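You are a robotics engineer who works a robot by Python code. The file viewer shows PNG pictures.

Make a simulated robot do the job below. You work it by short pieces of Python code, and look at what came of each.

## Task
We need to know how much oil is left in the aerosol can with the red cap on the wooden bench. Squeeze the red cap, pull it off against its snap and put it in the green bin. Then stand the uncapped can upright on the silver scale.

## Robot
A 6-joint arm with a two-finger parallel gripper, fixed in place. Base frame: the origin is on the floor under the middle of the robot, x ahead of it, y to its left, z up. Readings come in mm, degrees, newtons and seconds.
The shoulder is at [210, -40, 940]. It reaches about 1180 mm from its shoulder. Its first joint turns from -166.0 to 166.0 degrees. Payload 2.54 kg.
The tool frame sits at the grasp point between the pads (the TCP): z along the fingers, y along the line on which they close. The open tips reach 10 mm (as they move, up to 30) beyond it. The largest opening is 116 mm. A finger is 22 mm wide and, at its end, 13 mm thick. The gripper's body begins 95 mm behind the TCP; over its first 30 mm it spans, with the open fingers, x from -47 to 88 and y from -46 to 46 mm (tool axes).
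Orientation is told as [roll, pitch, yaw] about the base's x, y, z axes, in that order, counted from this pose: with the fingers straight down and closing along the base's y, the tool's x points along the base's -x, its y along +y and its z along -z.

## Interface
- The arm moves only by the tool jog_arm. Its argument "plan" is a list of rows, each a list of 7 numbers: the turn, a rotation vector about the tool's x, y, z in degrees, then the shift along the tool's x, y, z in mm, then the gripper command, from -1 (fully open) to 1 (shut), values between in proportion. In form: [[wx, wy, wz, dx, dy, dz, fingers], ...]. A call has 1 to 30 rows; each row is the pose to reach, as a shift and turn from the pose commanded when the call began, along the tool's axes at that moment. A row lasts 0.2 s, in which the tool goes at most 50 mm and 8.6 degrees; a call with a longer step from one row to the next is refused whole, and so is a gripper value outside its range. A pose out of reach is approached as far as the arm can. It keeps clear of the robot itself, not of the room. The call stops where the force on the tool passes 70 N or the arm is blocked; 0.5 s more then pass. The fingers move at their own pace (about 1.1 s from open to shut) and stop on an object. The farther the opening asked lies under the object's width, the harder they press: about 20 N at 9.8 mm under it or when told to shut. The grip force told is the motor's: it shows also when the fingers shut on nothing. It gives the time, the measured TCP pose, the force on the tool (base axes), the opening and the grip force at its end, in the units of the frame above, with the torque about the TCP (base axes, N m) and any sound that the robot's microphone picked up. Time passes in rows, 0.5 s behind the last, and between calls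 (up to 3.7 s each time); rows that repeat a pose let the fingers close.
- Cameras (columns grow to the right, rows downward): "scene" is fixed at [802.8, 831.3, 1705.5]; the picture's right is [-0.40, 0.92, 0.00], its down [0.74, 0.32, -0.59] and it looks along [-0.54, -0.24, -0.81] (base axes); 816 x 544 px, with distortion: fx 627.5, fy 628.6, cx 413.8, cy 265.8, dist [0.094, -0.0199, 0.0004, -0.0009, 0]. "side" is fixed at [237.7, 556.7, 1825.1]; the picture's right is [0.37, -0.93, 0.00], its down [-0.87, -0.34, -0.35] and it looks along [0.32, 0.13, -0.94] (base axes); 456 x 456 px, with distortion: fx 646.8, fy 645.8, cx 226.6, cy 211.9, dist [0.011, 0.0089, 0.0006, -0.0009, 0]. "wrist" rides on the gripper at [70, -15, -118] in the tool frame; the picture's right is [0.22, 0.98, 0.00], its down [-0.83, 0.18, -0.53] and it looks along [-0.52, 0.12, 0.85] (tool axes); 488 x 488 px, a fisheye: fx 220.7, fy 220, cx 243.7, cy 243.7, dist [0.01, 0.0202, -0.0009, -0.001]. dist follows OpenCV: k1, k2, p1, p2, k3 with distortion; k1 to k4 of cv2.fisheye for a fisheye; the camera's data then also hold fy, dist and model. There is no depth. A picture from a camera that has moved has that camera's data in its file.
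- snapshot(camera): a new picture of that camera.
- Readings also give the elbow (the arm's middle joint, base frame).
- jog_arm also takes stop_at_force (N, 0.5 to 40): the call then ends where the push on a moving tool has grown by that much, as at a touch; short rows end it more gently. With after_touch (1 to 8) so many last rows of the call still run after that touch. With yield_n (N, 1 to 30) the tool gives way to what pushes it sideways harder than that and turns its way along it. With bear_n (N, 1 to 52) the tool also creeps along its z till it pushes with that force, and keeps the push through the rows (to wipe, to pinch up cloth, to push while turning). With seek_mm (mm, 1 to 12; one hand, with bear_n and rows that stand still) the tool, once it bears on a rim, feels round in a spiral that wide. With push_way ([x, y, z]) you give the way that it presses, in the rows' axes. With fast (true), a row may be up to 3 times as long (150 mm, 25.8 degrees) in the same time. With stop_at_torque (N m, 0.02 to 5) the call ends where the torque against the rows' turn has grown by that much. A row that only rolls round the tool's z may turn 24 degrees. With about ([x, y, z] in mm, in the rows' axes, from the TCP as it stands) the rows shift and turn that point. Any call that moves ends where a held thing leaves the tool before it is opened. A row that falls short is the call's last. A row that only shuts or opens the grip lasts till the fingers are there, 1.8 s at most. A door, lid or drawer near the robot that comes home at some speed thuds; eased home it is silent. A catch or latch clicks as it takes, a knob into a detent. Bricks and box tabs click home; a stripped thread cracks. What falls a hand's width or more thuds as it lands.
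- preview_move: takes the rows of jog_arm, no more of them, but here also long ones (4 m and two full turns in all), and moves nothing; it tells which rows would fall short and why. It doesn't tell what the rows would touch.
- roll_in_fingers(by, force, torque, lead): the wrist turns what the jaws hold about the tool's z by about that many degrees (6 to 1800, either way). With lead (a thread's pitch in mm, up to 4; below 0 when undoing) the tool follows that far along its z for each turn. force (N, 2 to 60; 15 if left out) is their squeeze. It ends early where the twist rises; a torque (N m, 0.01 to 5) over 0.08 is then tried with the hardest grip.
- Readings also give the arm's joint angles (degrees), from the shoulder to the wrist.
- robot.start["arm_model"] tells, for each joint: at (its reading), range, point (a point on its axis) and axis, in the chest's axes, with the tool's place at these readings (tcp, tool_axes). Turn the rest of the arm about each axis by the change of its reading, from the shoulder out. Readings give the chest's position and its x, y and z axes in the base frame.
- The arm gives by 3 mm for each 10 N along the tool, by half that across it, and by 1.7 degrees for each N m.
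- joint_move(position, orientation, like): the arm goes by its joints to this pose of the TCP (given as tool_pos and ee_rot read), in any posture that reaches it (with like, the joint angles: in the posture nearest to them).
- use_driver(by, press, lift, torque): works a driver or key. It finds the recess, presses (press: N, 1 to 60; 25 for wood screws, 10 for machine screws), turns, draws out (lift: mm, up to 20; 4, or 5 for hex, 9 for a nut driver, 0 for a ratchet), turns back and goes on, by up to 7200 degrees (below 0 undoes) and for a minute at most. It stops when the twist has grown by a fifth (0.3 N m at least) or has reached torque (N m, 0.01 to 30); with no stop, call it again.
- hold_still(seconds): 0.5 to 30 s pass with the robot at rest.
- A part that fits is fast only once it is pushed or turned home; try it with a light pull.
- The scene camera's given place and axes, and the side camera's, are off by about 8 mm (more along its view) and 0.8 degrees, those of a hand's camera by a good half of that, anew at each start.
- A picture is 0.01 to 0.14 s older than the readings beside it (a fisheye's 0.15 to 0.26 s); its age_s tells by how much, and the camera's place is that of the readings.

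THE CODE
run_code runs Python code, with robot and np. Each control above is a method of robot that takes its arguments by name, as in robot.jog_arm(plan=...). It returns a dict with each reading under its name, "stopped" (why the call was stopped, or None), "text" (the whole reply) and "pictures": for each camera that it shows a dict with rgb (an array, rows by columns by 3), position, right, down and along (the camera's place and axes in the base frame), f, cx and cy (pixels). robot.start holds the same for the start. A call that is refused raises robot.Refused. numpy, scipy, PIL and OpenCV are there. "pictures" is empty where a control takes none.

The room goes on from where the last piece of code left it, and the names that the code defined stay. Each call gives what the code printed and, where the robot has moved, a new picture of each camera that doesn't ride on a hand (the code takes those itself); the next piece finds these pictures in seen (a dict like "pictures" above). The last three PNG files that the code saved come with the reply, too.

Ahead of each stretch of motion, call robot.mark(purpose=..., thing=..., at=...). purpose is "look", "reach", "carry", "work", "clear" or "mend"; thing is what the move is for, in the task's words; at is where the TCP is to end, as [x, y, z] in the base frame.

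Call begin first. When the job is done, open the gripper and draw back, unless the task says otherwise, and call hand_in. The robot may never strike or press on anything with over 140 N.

Request:
begin()

```text
The code runs in /workdir/runs/start0.
time_s: 0.0
tool_pos: [269.5, 405.8, 1241.5]
ee_rot: [0.1, -0.1, 0.0]
contact_force: [0.0, 0.0, -0.1]
torque: [-0.03, 0.0, 0.05]
width: 116.2
gripper_force: 0.1
joint angles: [-82.4, -4.2, 0.0, 74.8, 0.0, 89.9, 82.4]
elbow: [206.5, -72.9, 1385.7]
chest position: [210.7, -0.6, 939.6]
chest axes: [[1.0, 0.0, -0.0005], [0.0, 1.0, -0.0006], [0.0005, 0.0006, 1.0]]
at 0 s; pictures: scene, side
```

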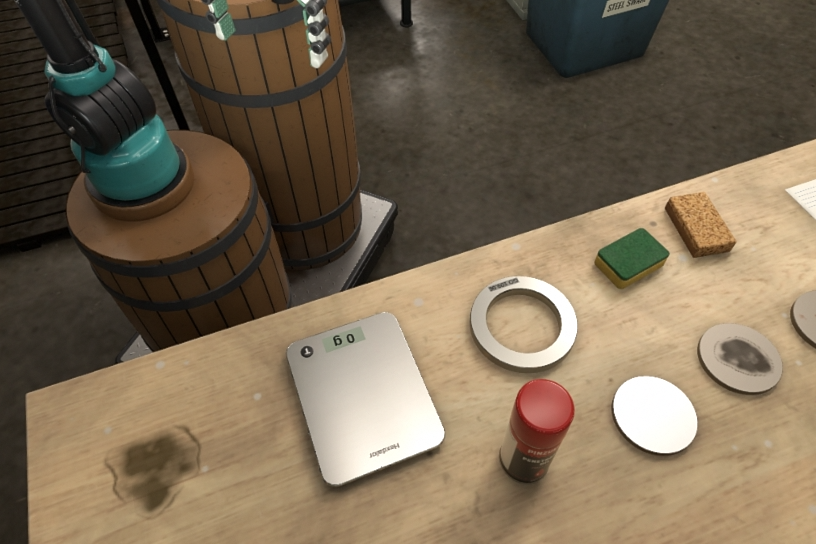

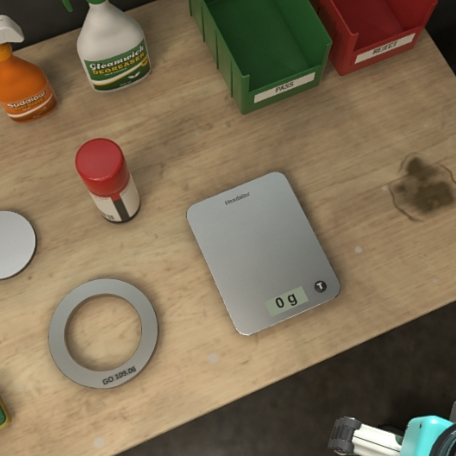

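```python
import cv2
from PIL import Image
print(robot.start.keys())
print(robot.start['arm_model'])
print(robot.start['text'])
P={}
for c in ['scene','side','wrist']:
    r=robot.snapshot(camera=c)
    P[c]=r['pictures'][c]
    print({k:v for k,v in P[c].items() if k!='rgb'})
    im=Image.fromarray(P[c]['rgb']); im=im.resize((im.width*2,im.height*2),Image.LANCZOS); im.save(f'{c}0.png')
```

```text
dict_keys(['stopped', 'text', 'time_s', 'tool_pos', 'ee_rot', 'contact_force', 'torque', 'width', 'gripper_force', 'joint angles', 'elbow', 'chest position', 'chest axes', 'pictures', 'arm_model'])
{'at': [-82.41, -4.16, 0.0, 74.77, 0.04, 89.85, 82.38], 'range': [[-164.0, 164.0], [-52.0, 84.0], [0.0, 0.0], [28.0, 167.0], [-164.0, 164.0], [-115.0, 115.0], [-172.0, 172.0]], 'point': [[-0.4, -40.5, -159.2], [-0.4, -40.6, 0.8], [-1.8, -50.3, 134.0], [-4.9, -72.9, 444.8], [45.3, 304.7, 548.7], [58.5, 403.8, 548.8], [58.5, 404.0, 483.8]], 'axis': [[0.0005, 0.0006, -1.0], [0.0, 0.0, 0.0], [0.0, 0.0, 0.0], [0.0, 0.0, 0.0], [0.132, 0.9913, 0.0007], [-0.9912, 0.132, 0.0003], [0.0001, 0.0032, -1.0]], 'slides': [False, False, False, False, False, False, False], 'tcp': [58.6, 404.6, 303.8], 'tool_axes': [[-1.0, -0.0006, -0.0001], [-0.0006, 1.0, 0.0032], [0.0001, 0.0032, -1.0]]}
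time_s: 0.0
tool_pos: [269.5, 405.8, 1241.5]
ee_rot: [0.1, -0.1, 0.0]
contact_force: [0.0, 0.0, -0.1]
torque: [-0.03, 0.0, 0.05]
width: 116.2
gripper_force: 0.1
joint angles: [-82.4, -4.2, 0.0, 74.8, 0.0, 89.9, 82.4]
elbow: [206.5, -72.9, 1385.7]
chest position: [210.7, -0.6, 939.6]
chest axes: [[1.0, 0.0, -0.0005], [0.0, 1.0, -0.0006], [0.0005, 0.0006, 1.0]]
{'position': array([ 802.8,  831.3, 1705.5]), 'right': array([-0.3999,  0.9166,  0.    ]), 'down': array([ 0.7405,  0.323 , -0.5893]), 'along': array([-0.5402, -0.2357, -0.8079]), 'f': 627.5, 'cx': 413.8, 'cy': 265.8, 'fy': 628.6, 'dist': array([ 0.094 , -0.0199,  0.0004, -0.0009,  0.    ]), 'model': 'radial', 'age_s': 0.029}
{'position': array([ 237.7,  556.7, 1825.1]), 'right': array([ 0.3662, -0.9305,  0.    ]), 'down': array([-0.8729, -0.3435, -0.3465]), 'along': array([ 0.3224,  0.1269, -0.938 ]), 'f': 646.8, 'cx': 226.6, 'cy': 211.9, 'fy': 645.8, 'dist': array([ 0.011 ,  0.0089,  0.0006, -0.0009,  0.    ]), 'model': 'radial', 'age_s': 0.045}
{'position': array([ 200. ,  390.4, 1360. ]), 'right': array([-2.146e-01,  9.767e-01,  9.000e-04]), 'down': array([0.8257, 0.1809, 0.5342]), 'along': array([ 0.5216,  0.1155, -0.8454]), 'f': 220.7, 'cx': 243.7, 'cy': 243.7, 'fy': 220.0, 'dist': array([ 0.01  ,  0.0202, -0.0009, -0.001 ]), 'model': 'fisheye', 'age_s': 0.215}
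at 0 s; pictures: scene0.png, side0.png, wrist0.png
```

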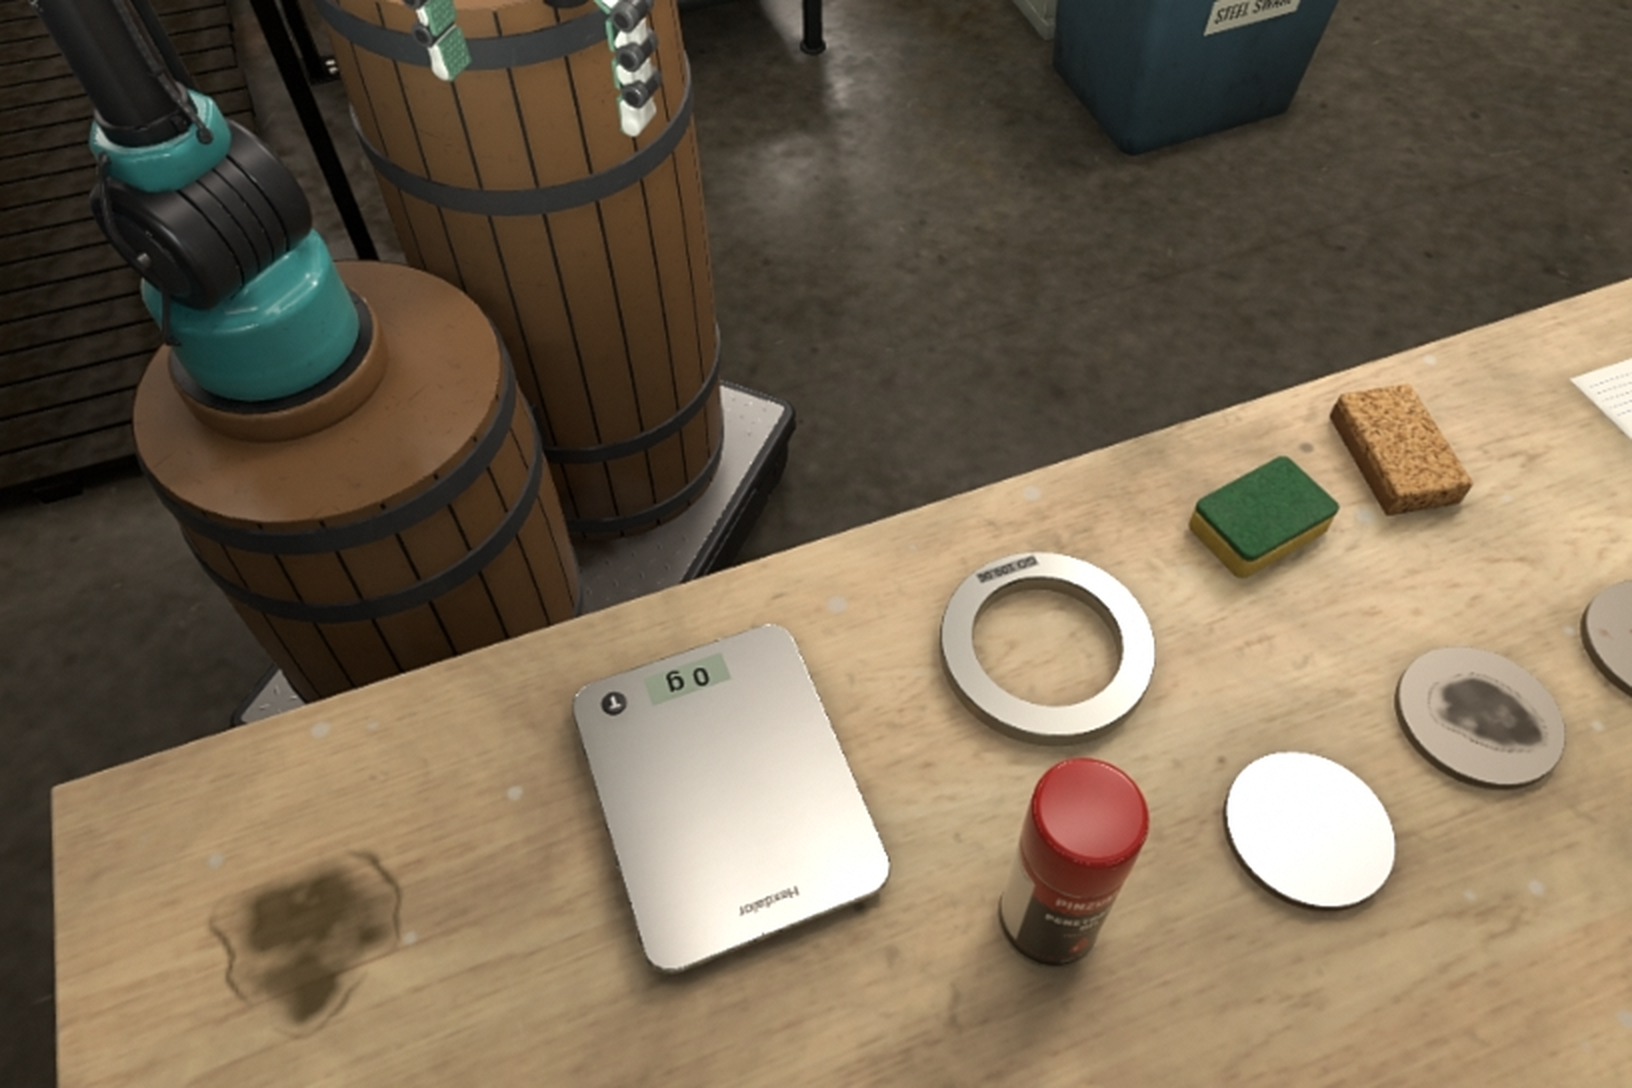

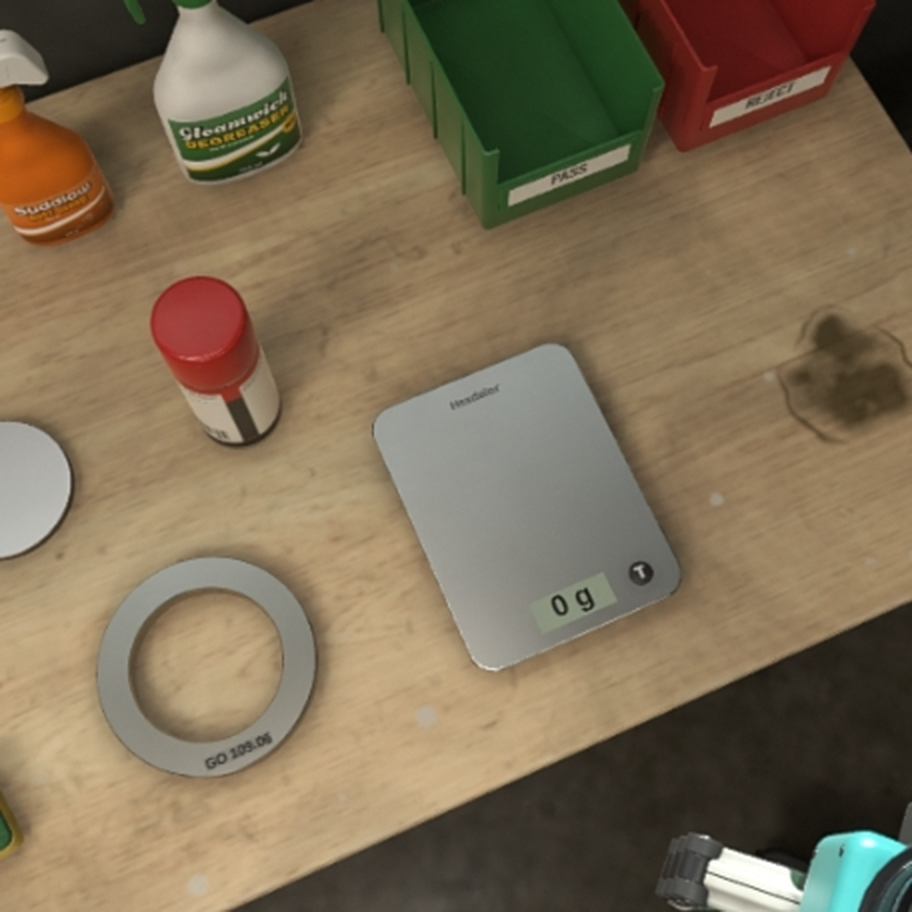

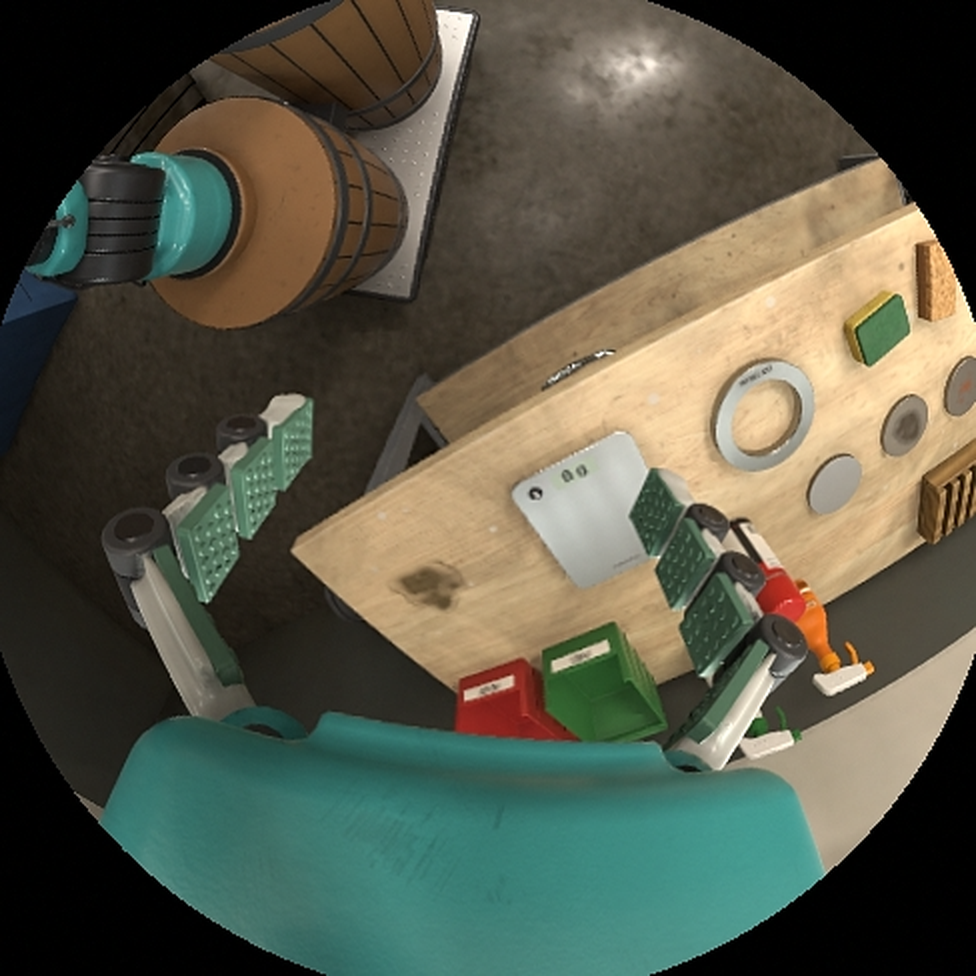

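```python
from scipy.spatial.transform import Rotation as Rot
from scipy.optimize import least_squares
def K(c): return np.array([[c['f'],0,c['cx']],[0,c['fy'],c['cy']],[0,0,1.]])
def Rc(c):
    R=np.array([c['right'],c['down'],c['along']]).T
    u,_,vt=np.linalg.svd(R); return u@vt
def ray(c,uv):
    p=np.array(uv,float).reshape(1,1,2)
    if c['model']=='fisheye': n=cv2.fisheye.undistortPoints(p,K(c),np.array(c['dist']))
    else: n=cv2.undistortPoints(p,K(c),np.array(c['dist']))
    d=Rc(c)@np.array([*n.ravel(),1.]); return d/np.linalg.norm(d)
def proj(c,X):
    X=np.atleast_2d(np.array(X,float)); Y=(X-c['position'])@Rc(c)
    if c['model']=='fisheye':
        r=np.hypot(Y[:,0],Y[:,1]); th=np.arctan2(r,Y[:,2]); k=c['dist']
        td=th*(1+k[0]*th**2+k[1]*th**4+k[2]*th**6+k[3]*th**8)
        return np.c_[c['f']*td*Y[:,0]/r+c['cx'],c['fy']*td*Y[:,1]/r+c['cy']]
    return cv2.projectPoints(Y.reshape(-1,1,3),np.zeros(3),np.zeros(3),K(c),np.array(c['dist']))[0].reshape(-1,2)
def tri(obs):
    A=np.zeros((3,3));b=np.zeros(3)
    for c,uv in obs:
        d=ray(c,uv);M=np.eye(3)-np.outer(d,d);A+=M;b+=M@c['position']
    X=np.linalg.solve(A,b)
    return X,[round(float(np.linalg.norm(np.cross(X-c['position'],ray(c,uv)))),1) for c,uv in obs]
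def onz(c,uv,z):
    d=ray(c,uv);return c['position']+d*(z-c['position'][2])/d[2]
def crop(c,x0,y0,x1,y1,s,name,pts=None,grid=10):
    im=cv2.resize(c['rgb'][y0:y1,x0:x1],None,fx=s,fy=s,interpolation=cv2.INTER_CUBIC).copy()
    if grid:
        for x in range((x0//grid+1)*grid,x1,grid):
            X=int((x-x0+.5)*s);cv2.line(im,(X,0),(X,8),(255,255,0),1)
            if x%(2*grid)==0: cv2.putText(im,str(x),(X-12,20),0,.4,(255,255,0),1)
        for y in range((y0//grid+1)*grid,y1,grid):
            Y=int((y-y0+.5)*s);cv2.line(im,(0,Y),(8,Y),(255,255,0),1)
            if y%(2*grid)==0: cv2.putText(im,str(y),(10,Y+4),0,.4,(255,255,0),1)
    if pts is not None:
        for u,v in pts: cv2.circle(im,(int(round((u-x0+.5)*s-.5)),int(round((v-y0+.5)*s-.5))),1,(0,255,255),-1)
    Image.fromarray(im).save(name)
h=lambda u,v:((u+.5)/2-.5,(v+.5)/2-.5)
sc,sd,wr=P['scene'],P['side'],P['wrist']
pts={'T':[(613,703),(640,573),(535,493)],'spot1':[(837,604),(427,716),(653,399)],'spot2':[(515,793),(716,499),(493,529)],'spot3':[(1032,493),(198,885),(770,301)],'spot4':[(409,938),(769,377),None],'cap':[(1090,810),(200,318),None],'ring':[(1047,643),(206,667),(764,416)],'disp':[(687,679),(573,602),(574,473)]}
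for k,v in pts.items():
    o=[(c,h(*p)) for c,p in zip((sc,sd,wr),v) if p]
    print(k,tri(o[:2]),tri(o))
crop(sc,480,365,600,495,8,'a.png');crop(sd,60,125,160,235,8,'b.png');crop(wr,340,240,440,340,8,'c.png')
```

```text
T (array([483.49095963, 521.61088945, 936.06627143]), [8.2, 8.2]) (array([479.16270463, 514.71411006, 913.36411277]), [10.0, 14.2, 8.9])
spot1 (array([339.07106038, 626.17385999, 919.57724786]), [9.2, 9.2]) (array([331.652669  , 621.72840359, 897.47525175]), [11.6, 13.9, 8.8])
spot2 (array([560.81160361, 487.32707795, 918.07025376]), [8.9, 8.9]) (array([558.33832363, 479.72894884, 894.70795742]), [10.2, 14.8, 8.7])
spot3 (array([182.79188489, 726.15478416, 919.71992656]), [9.6, 9.6]) (array([172.08025589, 723.94447905, 897.89101593]), [12.6, 13.4, 8.9])
spot4 (array([667.75310862, 478.91698276, 917.21440662]), [9.0, 9.0]) (array([667.75310862, 478.91698276, 917.21440662]), [9.0, 9.0])
cap (array([ 499.32950587,  840.71708845, 1080.58142967]), [7.9, 7.9]) (array([ 499.32950587,  840.71708845, 1080.58142967]), [7.9, 7.9])
ring (array([313.98873079, 780.12405623, 927.1619853 ]), [8.7, 8.7]) (array([306.68542095, 779.37862614, 904.58483253]), [12.1, 12.6, 8.6])
disp (array([446.83070932, 558.97976461, 935.65273653]), [8.7, 8.7]) (array([441.61368825, 553.11227877, 913.15748596]), [10.5, 14.3, 8.8])
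at 0 s; pictures: a.png, b.png, c.png
```

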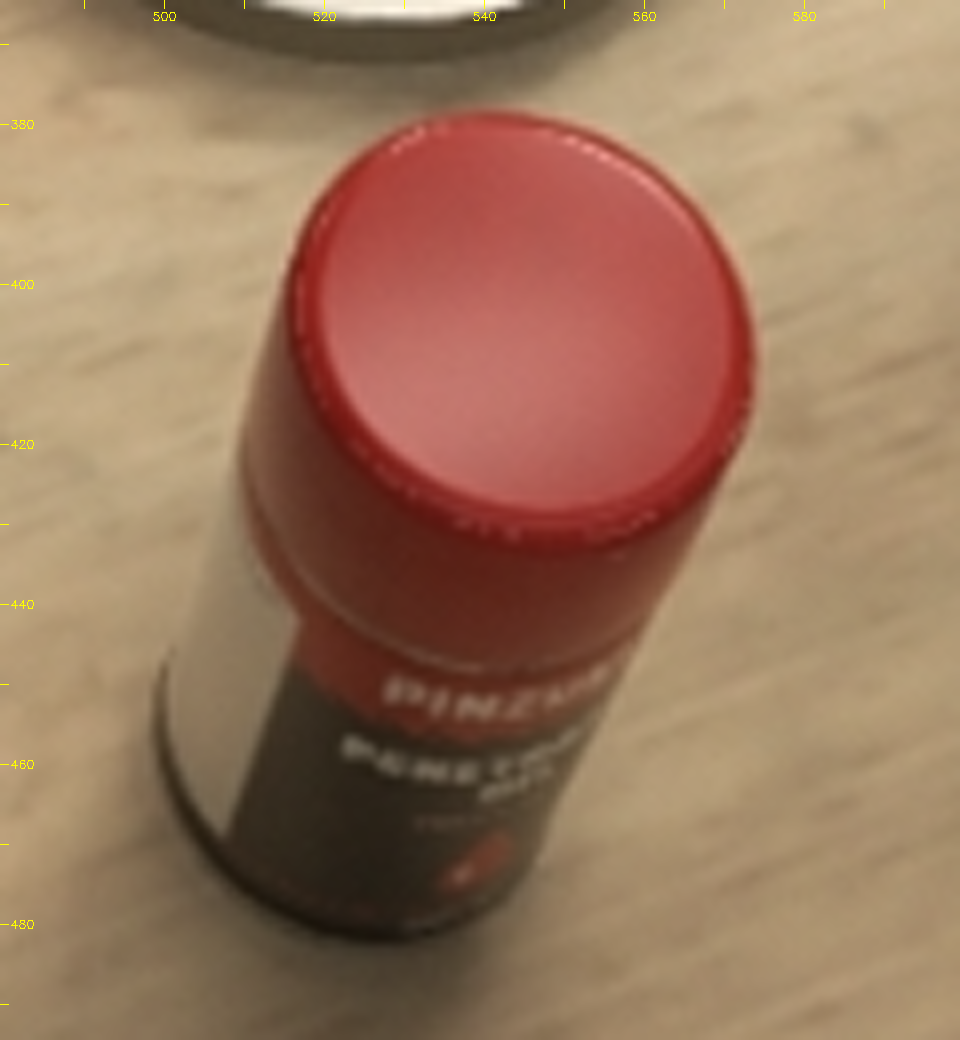

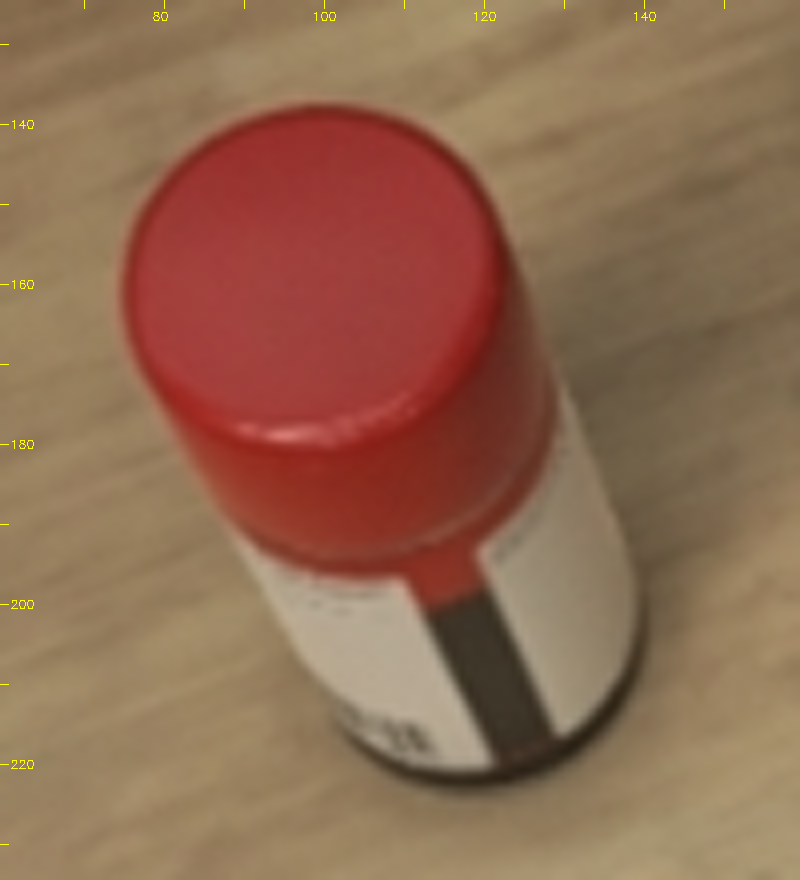

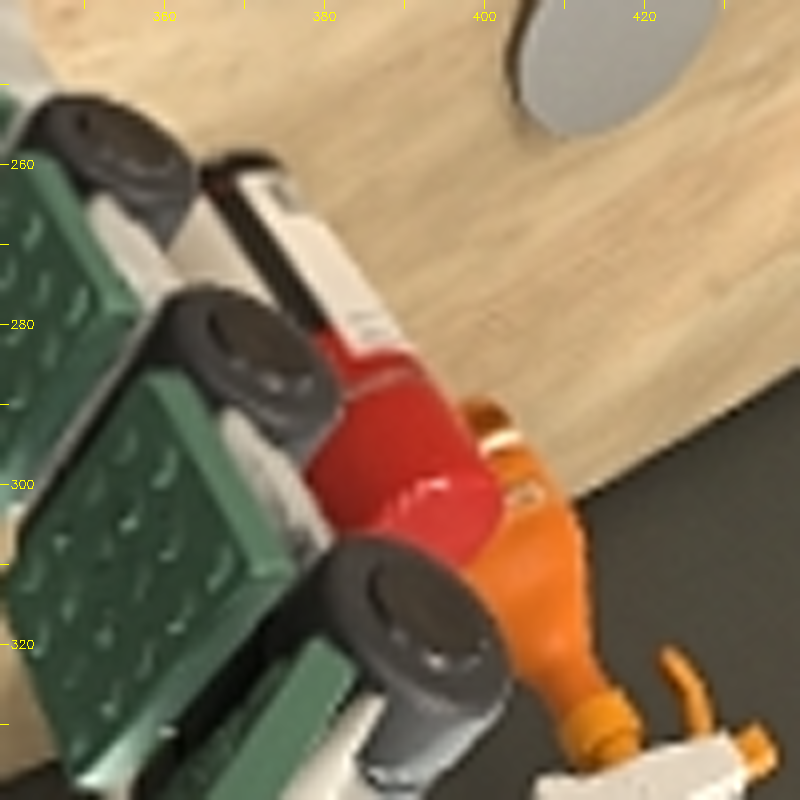

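```python
crop(sc,90,220,600,500,3,'a.png',grid=20);crop(sd,30,150,456,456,4,'b.png',grid=20);crop(wr,130,120,488,390,4,'c.png',grid=20)
```

```text
at 0 s; pictures: a.png, b.png, c.png
```

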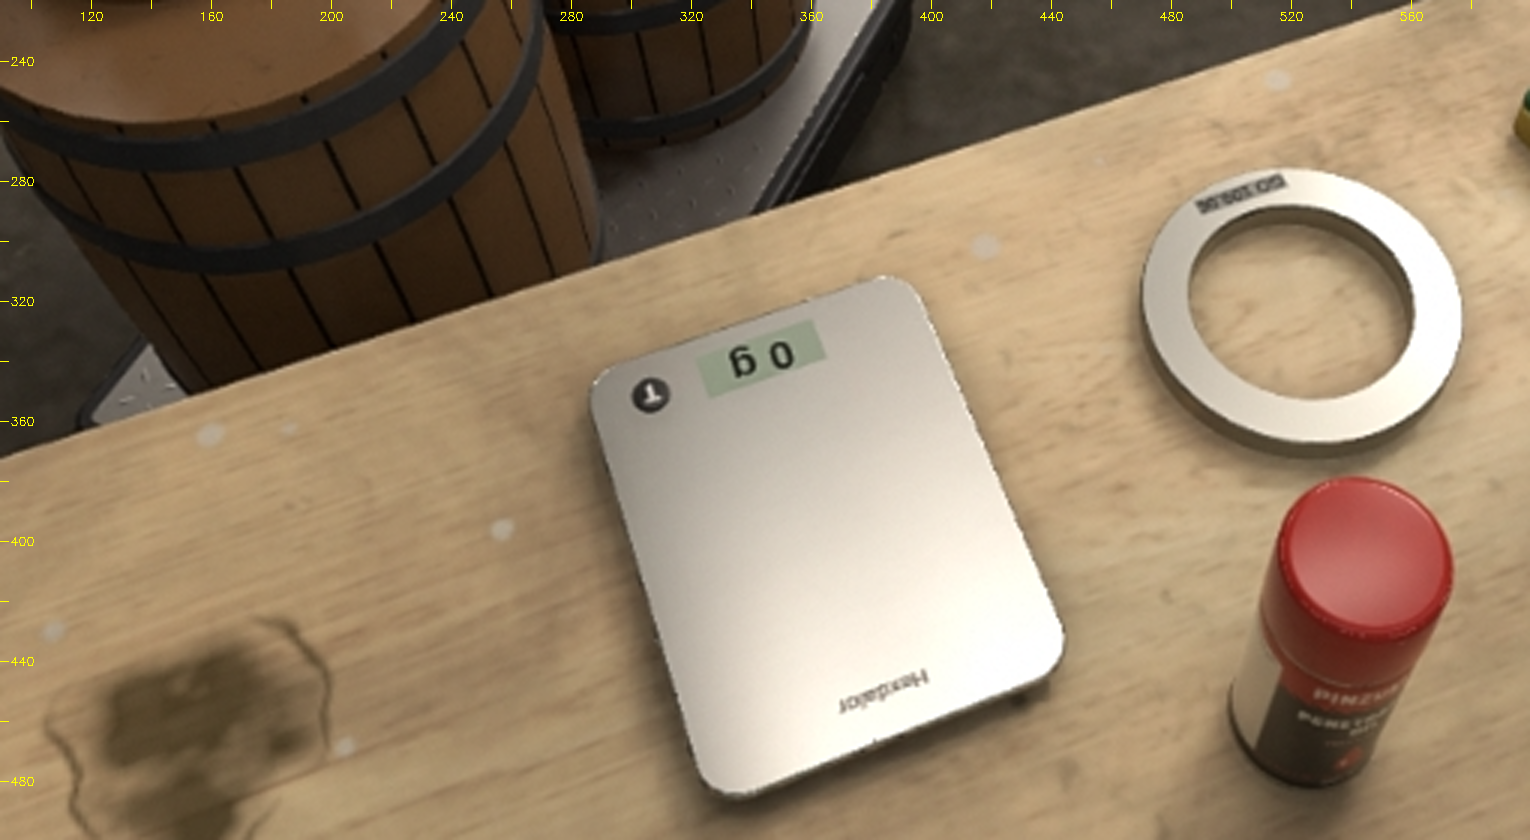

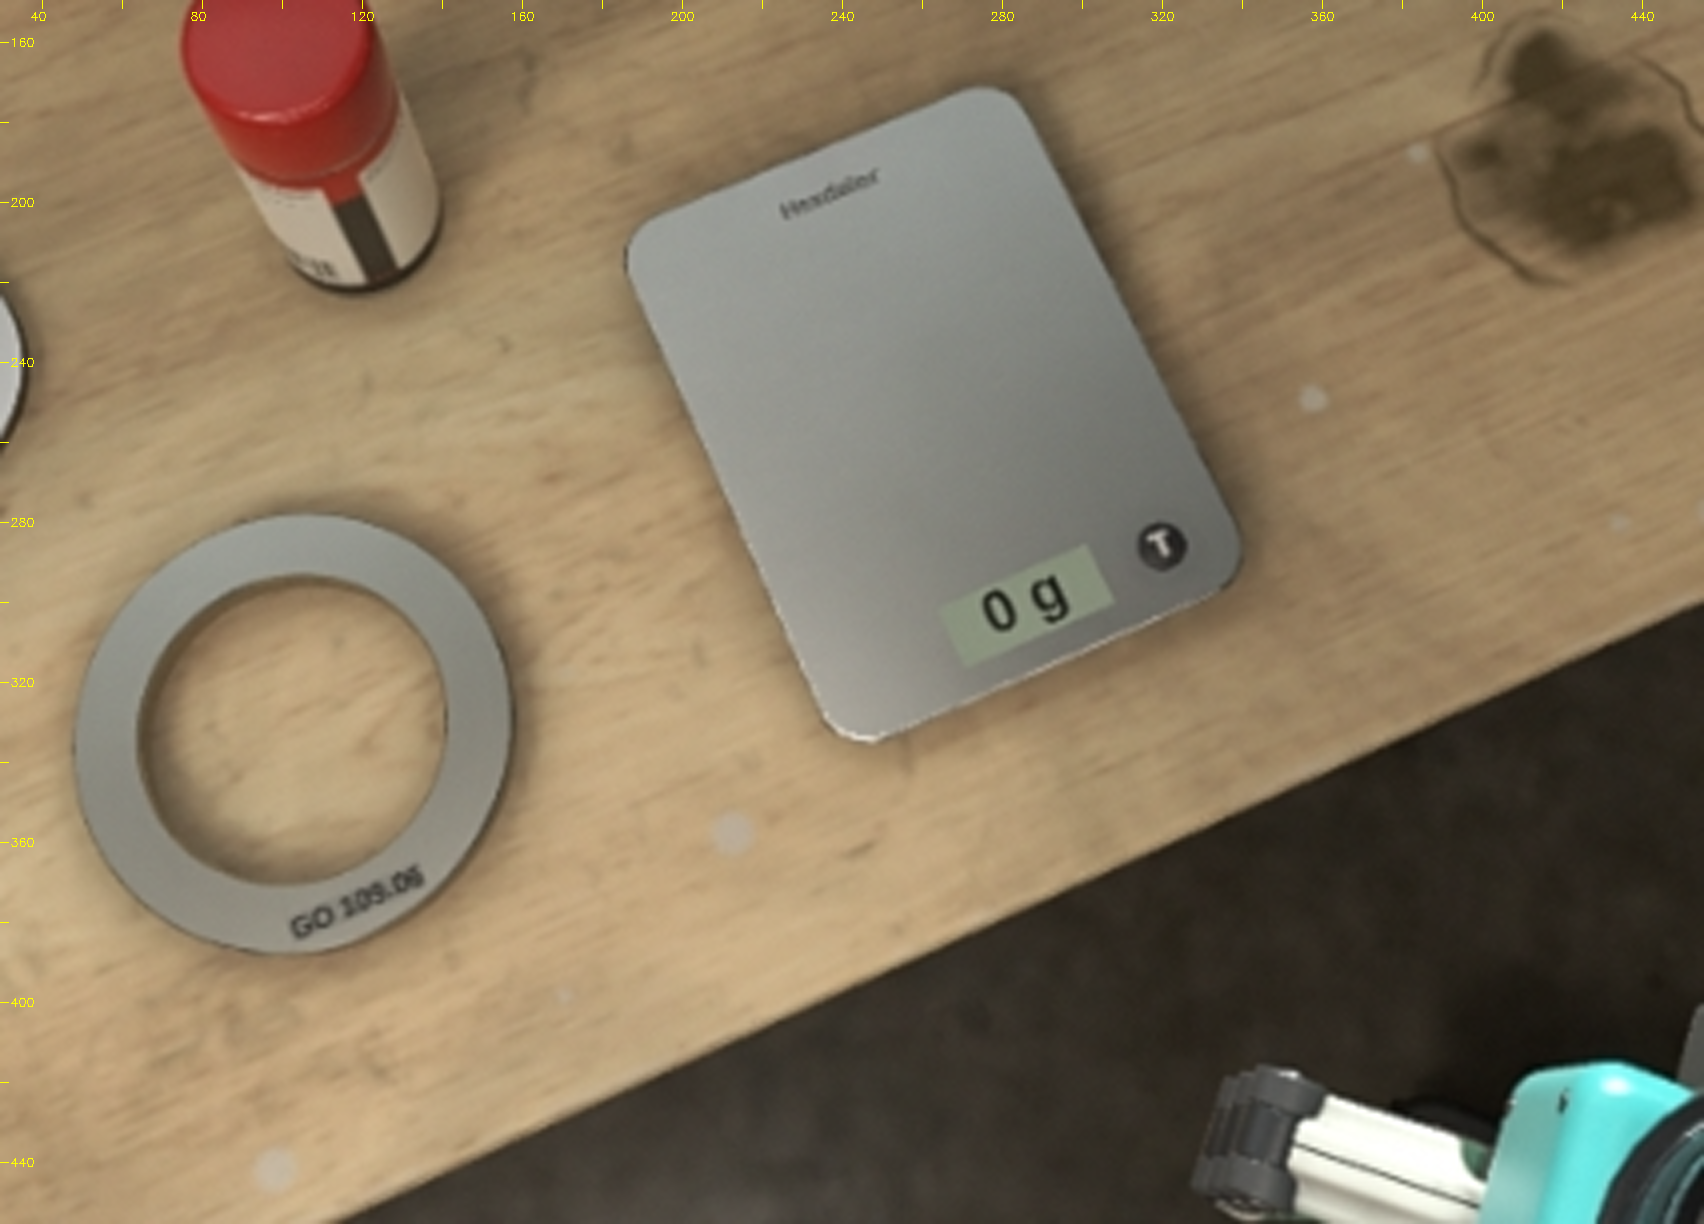

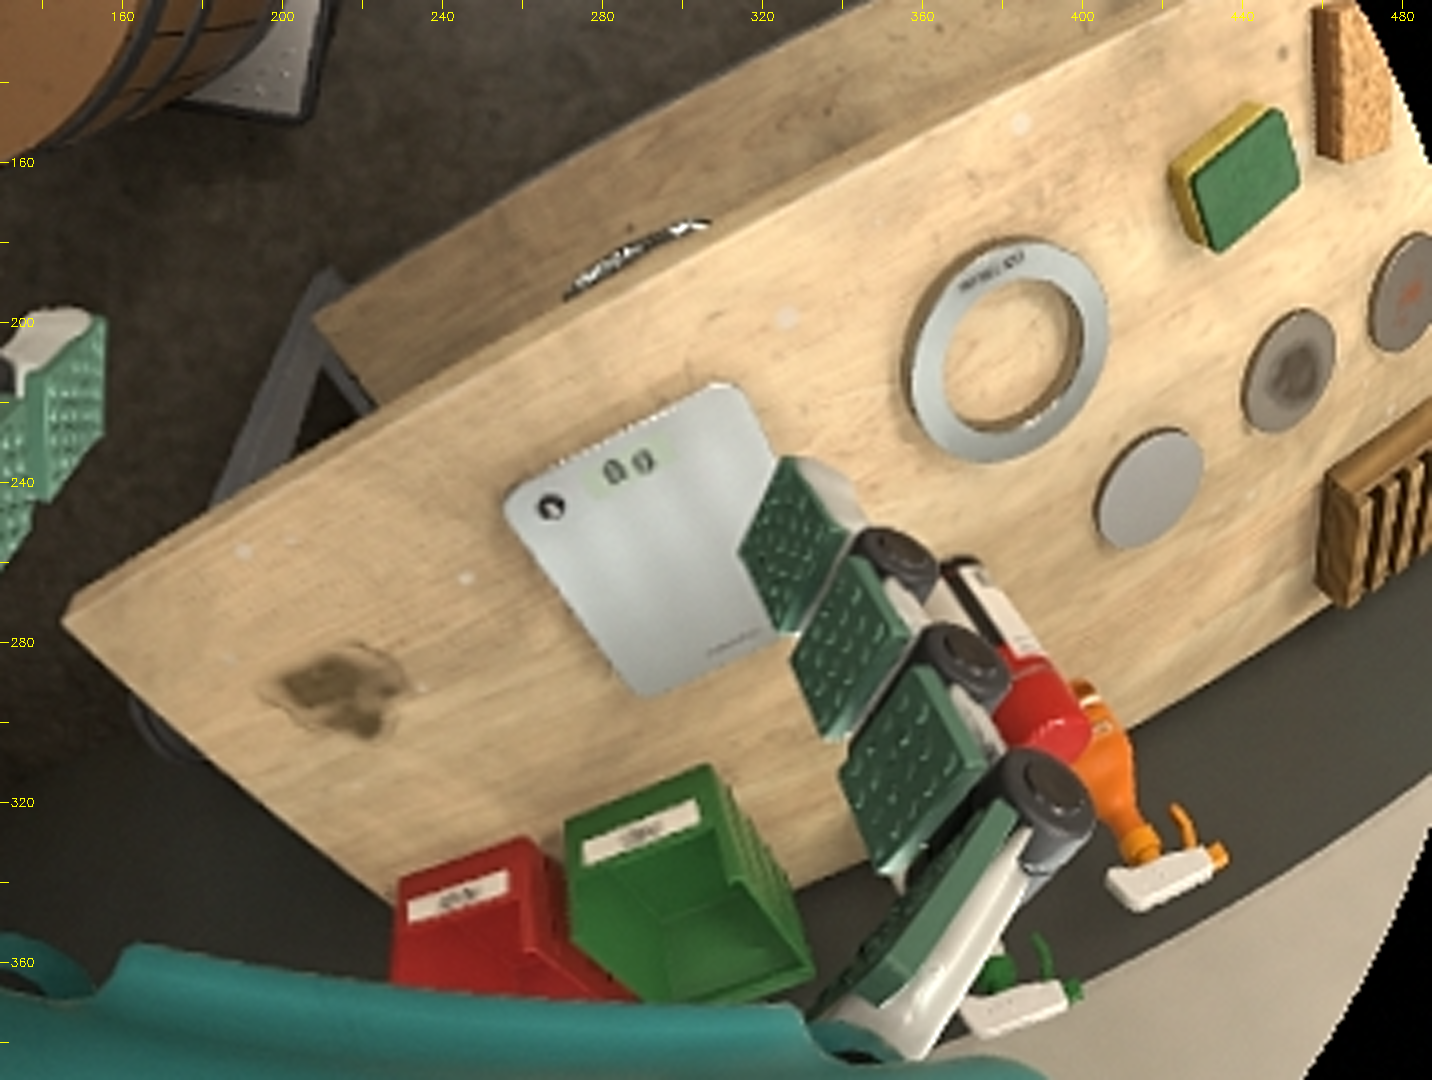

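```python
def cv_(x0,y0,s): return lambda u,v:(x0+(u+.5)/s-.5,y0+(v+.5)/s-.5)
A=cv_(90,220,3);B=cv_(30,150,4);C=cv_(130,120,4)
views={'sc':('scene',sc),'sd':('side',sd),'w0':('wrist',wr)}
obs={
'T':('scale',{'sc':A(650.5,394.5),'sd':B(1162,546),'w0':C(551,507)}),
'zero':('scale',{'sc':A(781.5,355),'sd':B(999,611),'w0':C(644,462)}),
'logo':('scale',{'sc':A(884,691),'sd':B(829,194),'w0':C(734,643)}),
's1':('bench',{'sc':A(986,246),'sd':B(733,832),'w0':C(786,318)}),
's2':('bench',{'sc':A(502,529),'sd':B(1313,398),'w0':C(466,578)}),
's3':('bench',{'sc':A(1278,80),'sd':B(275,1170),'w0':C(1020,123)}),
's4':('bench',{'sc':A(344,746),'sd':B(1418,154),'w0':C(421,688)}),
's5':('bench',{'sc':A(210,435),'w0':C(244,551)}),
's6':('bench',{'sc':A(289,430),'sd':B(1620,523),'w0':C(291,541)}),
's7':('bench',{'sc':A(1099,160),'sd':B(563,995)}),
's8':('bench',{'sc':h(1305,447),'w0':C(1283,51)}),
'corner':('bench',{'sc':h(52,789),'w0':C(61,622)}),
'ring':(None,{'sc':A(1301.5,303),'sd':B(292,730),'w0':C(1013,353)}),
'disc':(None,{'sc':h(1310,828),'w0':C(1150,488)}),
'binFL':('bench',{'sd':h(487,228),'w0':C(709,765)}),
'binFR':('bench',{'sd':h(638,170),'w0':C(564,822)}),
'cap':(None,{'sc':cv_(480,365,8)(524,318),'sd':cv_(60,125,8)(311,268)}),
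'binnotch':(None,{'sd':h(492,151),'w0':C(738,880)}),
}
def corr(c,d):
    c2=dict(c);R=Rc(c);R2=R@Rot.from_rotvec(np.radians(d[:3])).as_matrix()
    c2['position']=c['position']+R@d[3:6];c2['right'],c2['down'],c2['along']=R2.T;return c2
names=['scene','side','wrist']
sig={'scene':[.5,.5,.5,5,5,8],'side':[.5,.5,.5,5,5,8],'wrist':[.3,.3,.3,2.7,2.7,4]}
def BA(extra=None,verbose=True):
    keys=list(obs);X0=[tri([(views[v][1],uv) for v,uv in obs[k][1].items()])[0] for k in keys]
    x0=np.r_[np.zeros(18),900,916,np.ravel(X0)]
    def res(x):
        D={n:x[6*i:6*i+6] for i,n in enumerate(names)}
        cams={v:corr(c,D[n]) for v,(n,c) in views.items()}
        r=[D[n]/sig[n] for n in names]
        for i,k in enumerate(keys):
            X=x[20+3*i:23+3*i]
            for v,uv in obs[k][1].items(): r.append((proj(cams[v],X)[0]-uv)/.5)
            if obs[k][0]: r.append([(X[2]-x[18+(obs[k][0]=='scale')])/.5])
        if extra: r.append(extra(cams))
        return np.concatenate(r)
    s=least_squares(res,x0,loss='soft_l1',f_scale=2);x=s.x
    cov=np.linalg.inv(s.jac.T@s.jac);sd_=np.sqrt(np.diag(cov))
    D={n:x[6*i:6*i+6] for i,n in enumerate(names)}
    cams={v:corr(c,D[n]) for v,(n,c) in views.items()}
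    XX={k:x[20+3*i:23+3*i] for i,k in enumerate(keys)}
    if verbose:
        for n in names: print(n,D[n].round(2))
        print('bench,scale',x[18:20].round(1),sd_[18:20].round(1))
        for i,k in enumerate(keys): print(k,XX[k].round(1),sd_[20+3*i:23+3*i].round(1),{v:(proj(cams[v],XX[k])[0]-uv).round(1).tolist() for v,uv in obs[k][1].items()})
    return D,cams,XX,x[18:20]
np.set_printoptions(suppress=True,precision=2,linewidth=160)
D,cams,XX,zz=BA()
crop(sc,180,0,360,90,8,'a.png');crop(wr,40,180,420,400,4,'b.png',grid=20)
```

```text
scene [-0.37 -0.44  0.27 -3.04  3.    1.05]
side [-0.63 -0.19  0.11 -2.38  6.37 -3.95]
wrist [ 0.05 -0.16 -0.22  0.3   1.22 -0.23]
bench,scale [883.2 901.6] [6.6 6.3]
T [478.4 511.1 901.7] [3.8 3.2 6.3] {'sc': [0.0, 0.2], 'sd': [0.0, 0.1], 'w0': [-0.0, -0.1]}
zero [434.5 558.3 901.6] [3.6 3.2 6.3] {'sc': [-0.0, -0.1], 'sd': [0.0, -0.1], 'w0': [0.1, -0.1]}
logo [562.9 673.8 901.5] [4.2 3.7 6.3] {'sc': [0.0, -0.1], 'sd': [-0.0, -0.1], 'w0': [-0.1, 0.1]}
s1 [328.3 619.8 883.3] [3.4 3.5 6.6] {'sc': [-0.2, 0.2], 'sd': [-0.1, 0.1], 'w0': [0.3, -0.2]}
s2 [558.5 475.2 883.3] [4.2 3.3 6.6] {'sc': [0.0, 0.2], 'sd': [0.0, 0.2], 'w0': [-0.0, 0.1]}
s3 [165.9 723.7 883.2] [3.7 4.1 6.6] {'sc': [-0.1, -0.1], 'sd': [-0.0, -0.2], 'w0': [0.2, -0.2]}
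s4 [669.  466.8 883.2] [5.  3.4 6.6] {'sc': [0.0, 0.0], 'sd': [0.2, 0.1], 'w0': [0.4, 0.1]}
s5 [570.5 322.3 883.2] [4.5 3.7 6.6] {'sc': [0.1, 0.0], 'w0': [-0.3, 0.1]}
s6 [554.1 354.5 883.2] [4.3 3.5 6.6] {'sc': [-0.1, -0.0], 'sd': [-0.0, 0.0], 'w0': [0.1, 0.0]}
s7 [254.6 654.1 883.3] [3.4 3.7 6.6] {'sc': [0.2, 0.1], 'sd': [0.2, 0.1]}
s8 [ 31.4 915.8 883.2] [4.7 5.7 6.6] {'sc': [0.1, -0.1], 'w0': [-0.2, 0.1]}
corner [675.4 184.4 883.1] [5.3 4.7 6.6] {'sc': [-0.0, -0.2], 'w0': [0.1, 0.7]}
ring [303.  779.6 894.5] [3.4 4.4 6.4] {'sc': [0.0, 0.0], 'sd': [-0.0, 0.0], 'w0': [-0.0, 0.0]}
disc [366.6 983.4 886.6] [3.9 6.  6.8] {'sc': [-0.0, 0.0], 'w0': [0.1, -0.0]}
binFL [711.2 720.  883.3] [5.6 4.3 6.6] {'sd': [-0.2, -0.1], 'w0': [-0.5, -0.4]}
binFR [807.7 622.  883.3] [6.4 4.  6.6] {'sd': [0.1, -0.1], 'w0': [0.1, -0.4]}
cap [ 494.   842.7 1054.8] [3.7 4.4 4.8] {'sc': [0.0, -0.0], 'sd': [0.1, 0.0]}
binnotch [ 708.3  717.7 1006.2] [5.6 4.1 6.6] {'sd': [-0.2, 0.1], 'w0': [-0.4, 0.2]}
at 0 s; pictures: a.png, b.png
```

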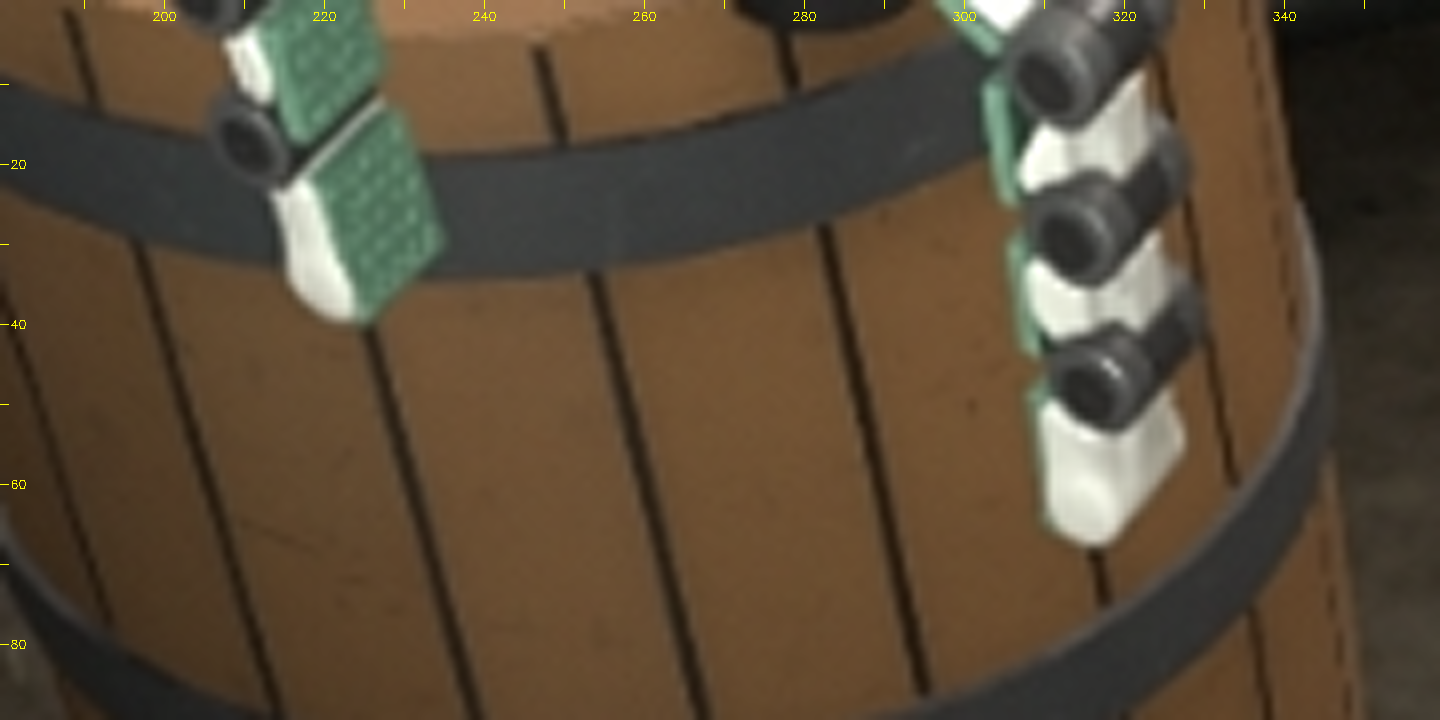

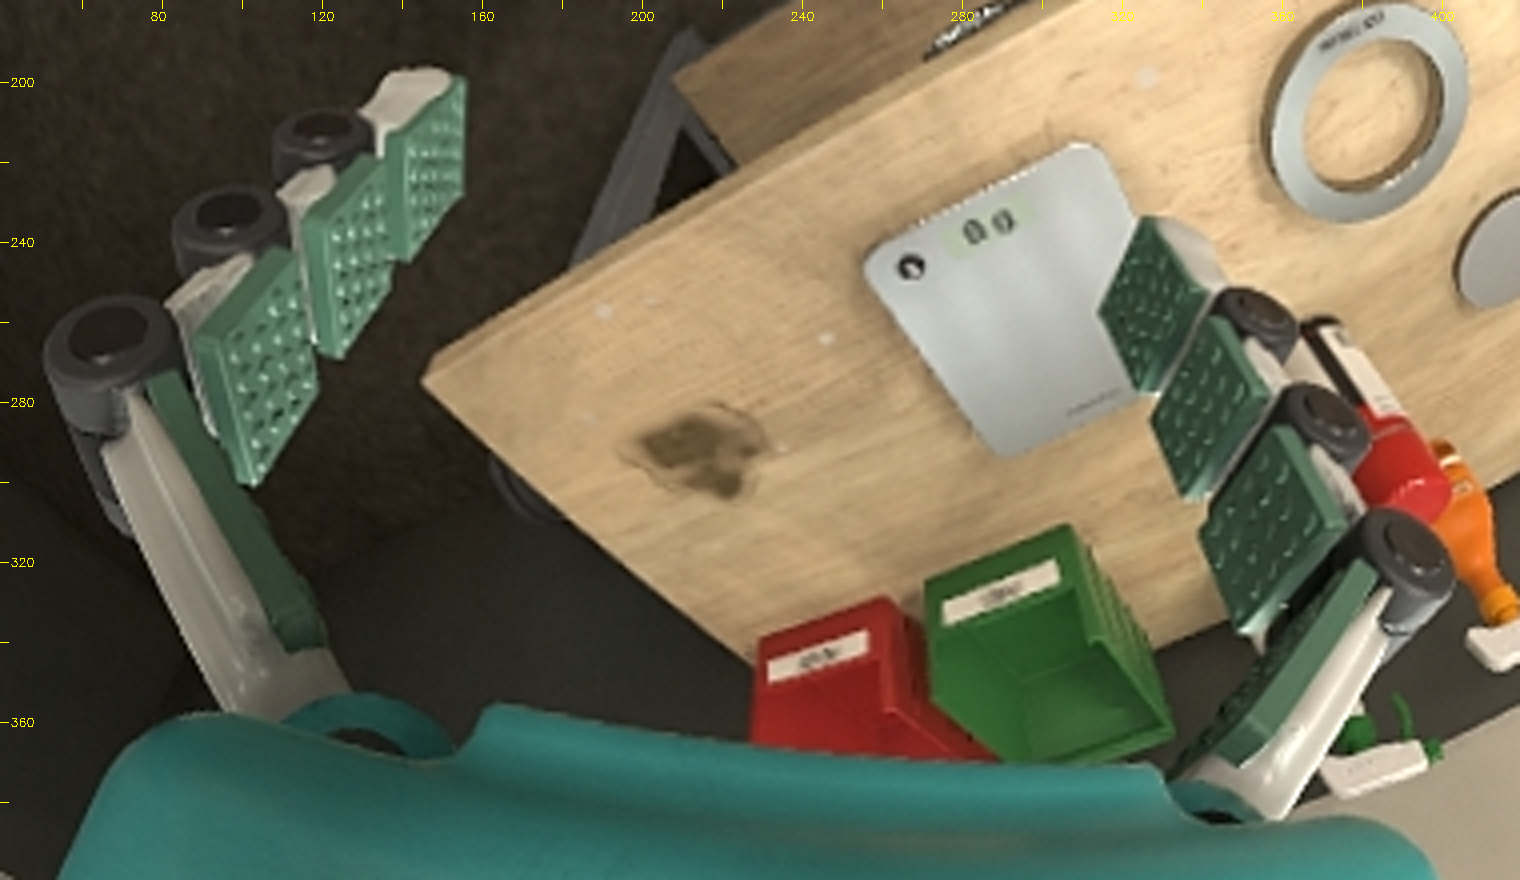

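```python
def circ(cx,cy,z,r,n=90):
    t=np.linspace(0,2*np.pi,n,endpoint=False);return np.c_[cx+r*np.cos(t),cy+r*np.sin(t),np.full(n,z)]
a8=cv_(480,365,8);b8=cv_(60,125,8)
canobs={'top':{'sc':[a8(*p) for p in [(480,108),(600,128),(690,197),(745,300),(400,127),(330,188)]],'sd':[b8(*p) for p in [(325,102),(220,130),(150,200),(122,290),(420,128),(485,193)]]},
'seam':{'sc':[a8(*p) for p in [(480,668),(400,652),(320,600),(265,520),(560,662)]],'sd':[b8(*p) for p in [(360,557),(450,534),(510,484),(290,546)]]},
'bot':{'sc':[a8(*p) for p in [(380,943),(280,917),(200,842),(155,730),(470,925)]],'sd':[b8(*p) for p in [(460,787),(560,760),(625,695),(648,620),(380,765)]]}}
def fitcan(cams,zb,cen=(494,843)):
    def res(x):
        r=[]
        for k,(z,rad) in {'top':(x[2],x[4]),'seam':(x[3],x[5]),'bot':(zb+1,x[5])}.items():
            for v,ps in canobs[k].items():
                q=proj(cams[v],circ(x[0],x[1],z,rad,720)).astype(np.float32)
                for p in ps: r.append(cv2.pointPolygonTest(q.reshape(-1,1,2),(float(p[0]),float(p[1])),True))
        return np.array(r)
    s=least_squares(res,[*cen,zb+168,zb+125,30,31],diff_step=1e-4);return s.x,s.fun
print(fitcan(cams,zz[0]))
crop(sd,170,0,456,130,6,'a.png');crop(wr,220,300,350,380,10,'b.png')
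R0=np.diag([-1.,1,-1])
def Rof(e): return Rot.from_euler('xyz',e,degrees=True).as_matrix()@R0
def Eof(R): return Rot.from_matrix(R@R0.T).as_euler('xyz',degrees=True)
Rs=Rof(robot.start['ee_rot']);ps=np.array(robot.start['tool_pos'])
w4=cv_(40,180,4);s8=cv_(180,0,8)
for nm,a,b in [('Ltip+x',(444,243),(466,77)),('Ltip-x',(367,321),(465,195)),('Lpad-x',(316,178),(409,262)),('Rtip-x',(1043,520),(1098,311)),('Rpad-x',(1028,400),(1140,392))]:
    X,e=tri([(cams['sc'],s8(*a)),(cams['w0'],w4(*b))]);print(nm,Rs.T@(X-ps),e)
```

```text
(array([ 493.68,  842.24, 1055.1 , 1007.01,   30.45,   31.77]), array([ 0.11, -0.27,  0.05,  0.03, -0.  ,  0.27,  0.03, -0.02,  0.13, -0.45,  0.19, -0.11,  0.29, -0.23, -0.34, -0.14,  0.08,  0.09,  0.01,  0.17,  0.13,
        0.36,  0.25,  0.35, -0.82, -0.17,  0.16,  0.51,  0.24, -0.53, -0.32]))
Ltip+x [ 11.54 -60.21   6.64] [0.4, 0.4]
Ltip-x [-10.2  -59.76   6.41] [0.5, 0.5]
Lpad-x [ -9.86 -61.24 -16.25] [0.9, 0.9]
Rtip-x [-9.53 54.78  7.26] [0.1, 0.1]
Rpad-x [-10.48  56.85 -14.12] [0.2, 0.2]
at 0 s; pictures: a.png, b.png
```

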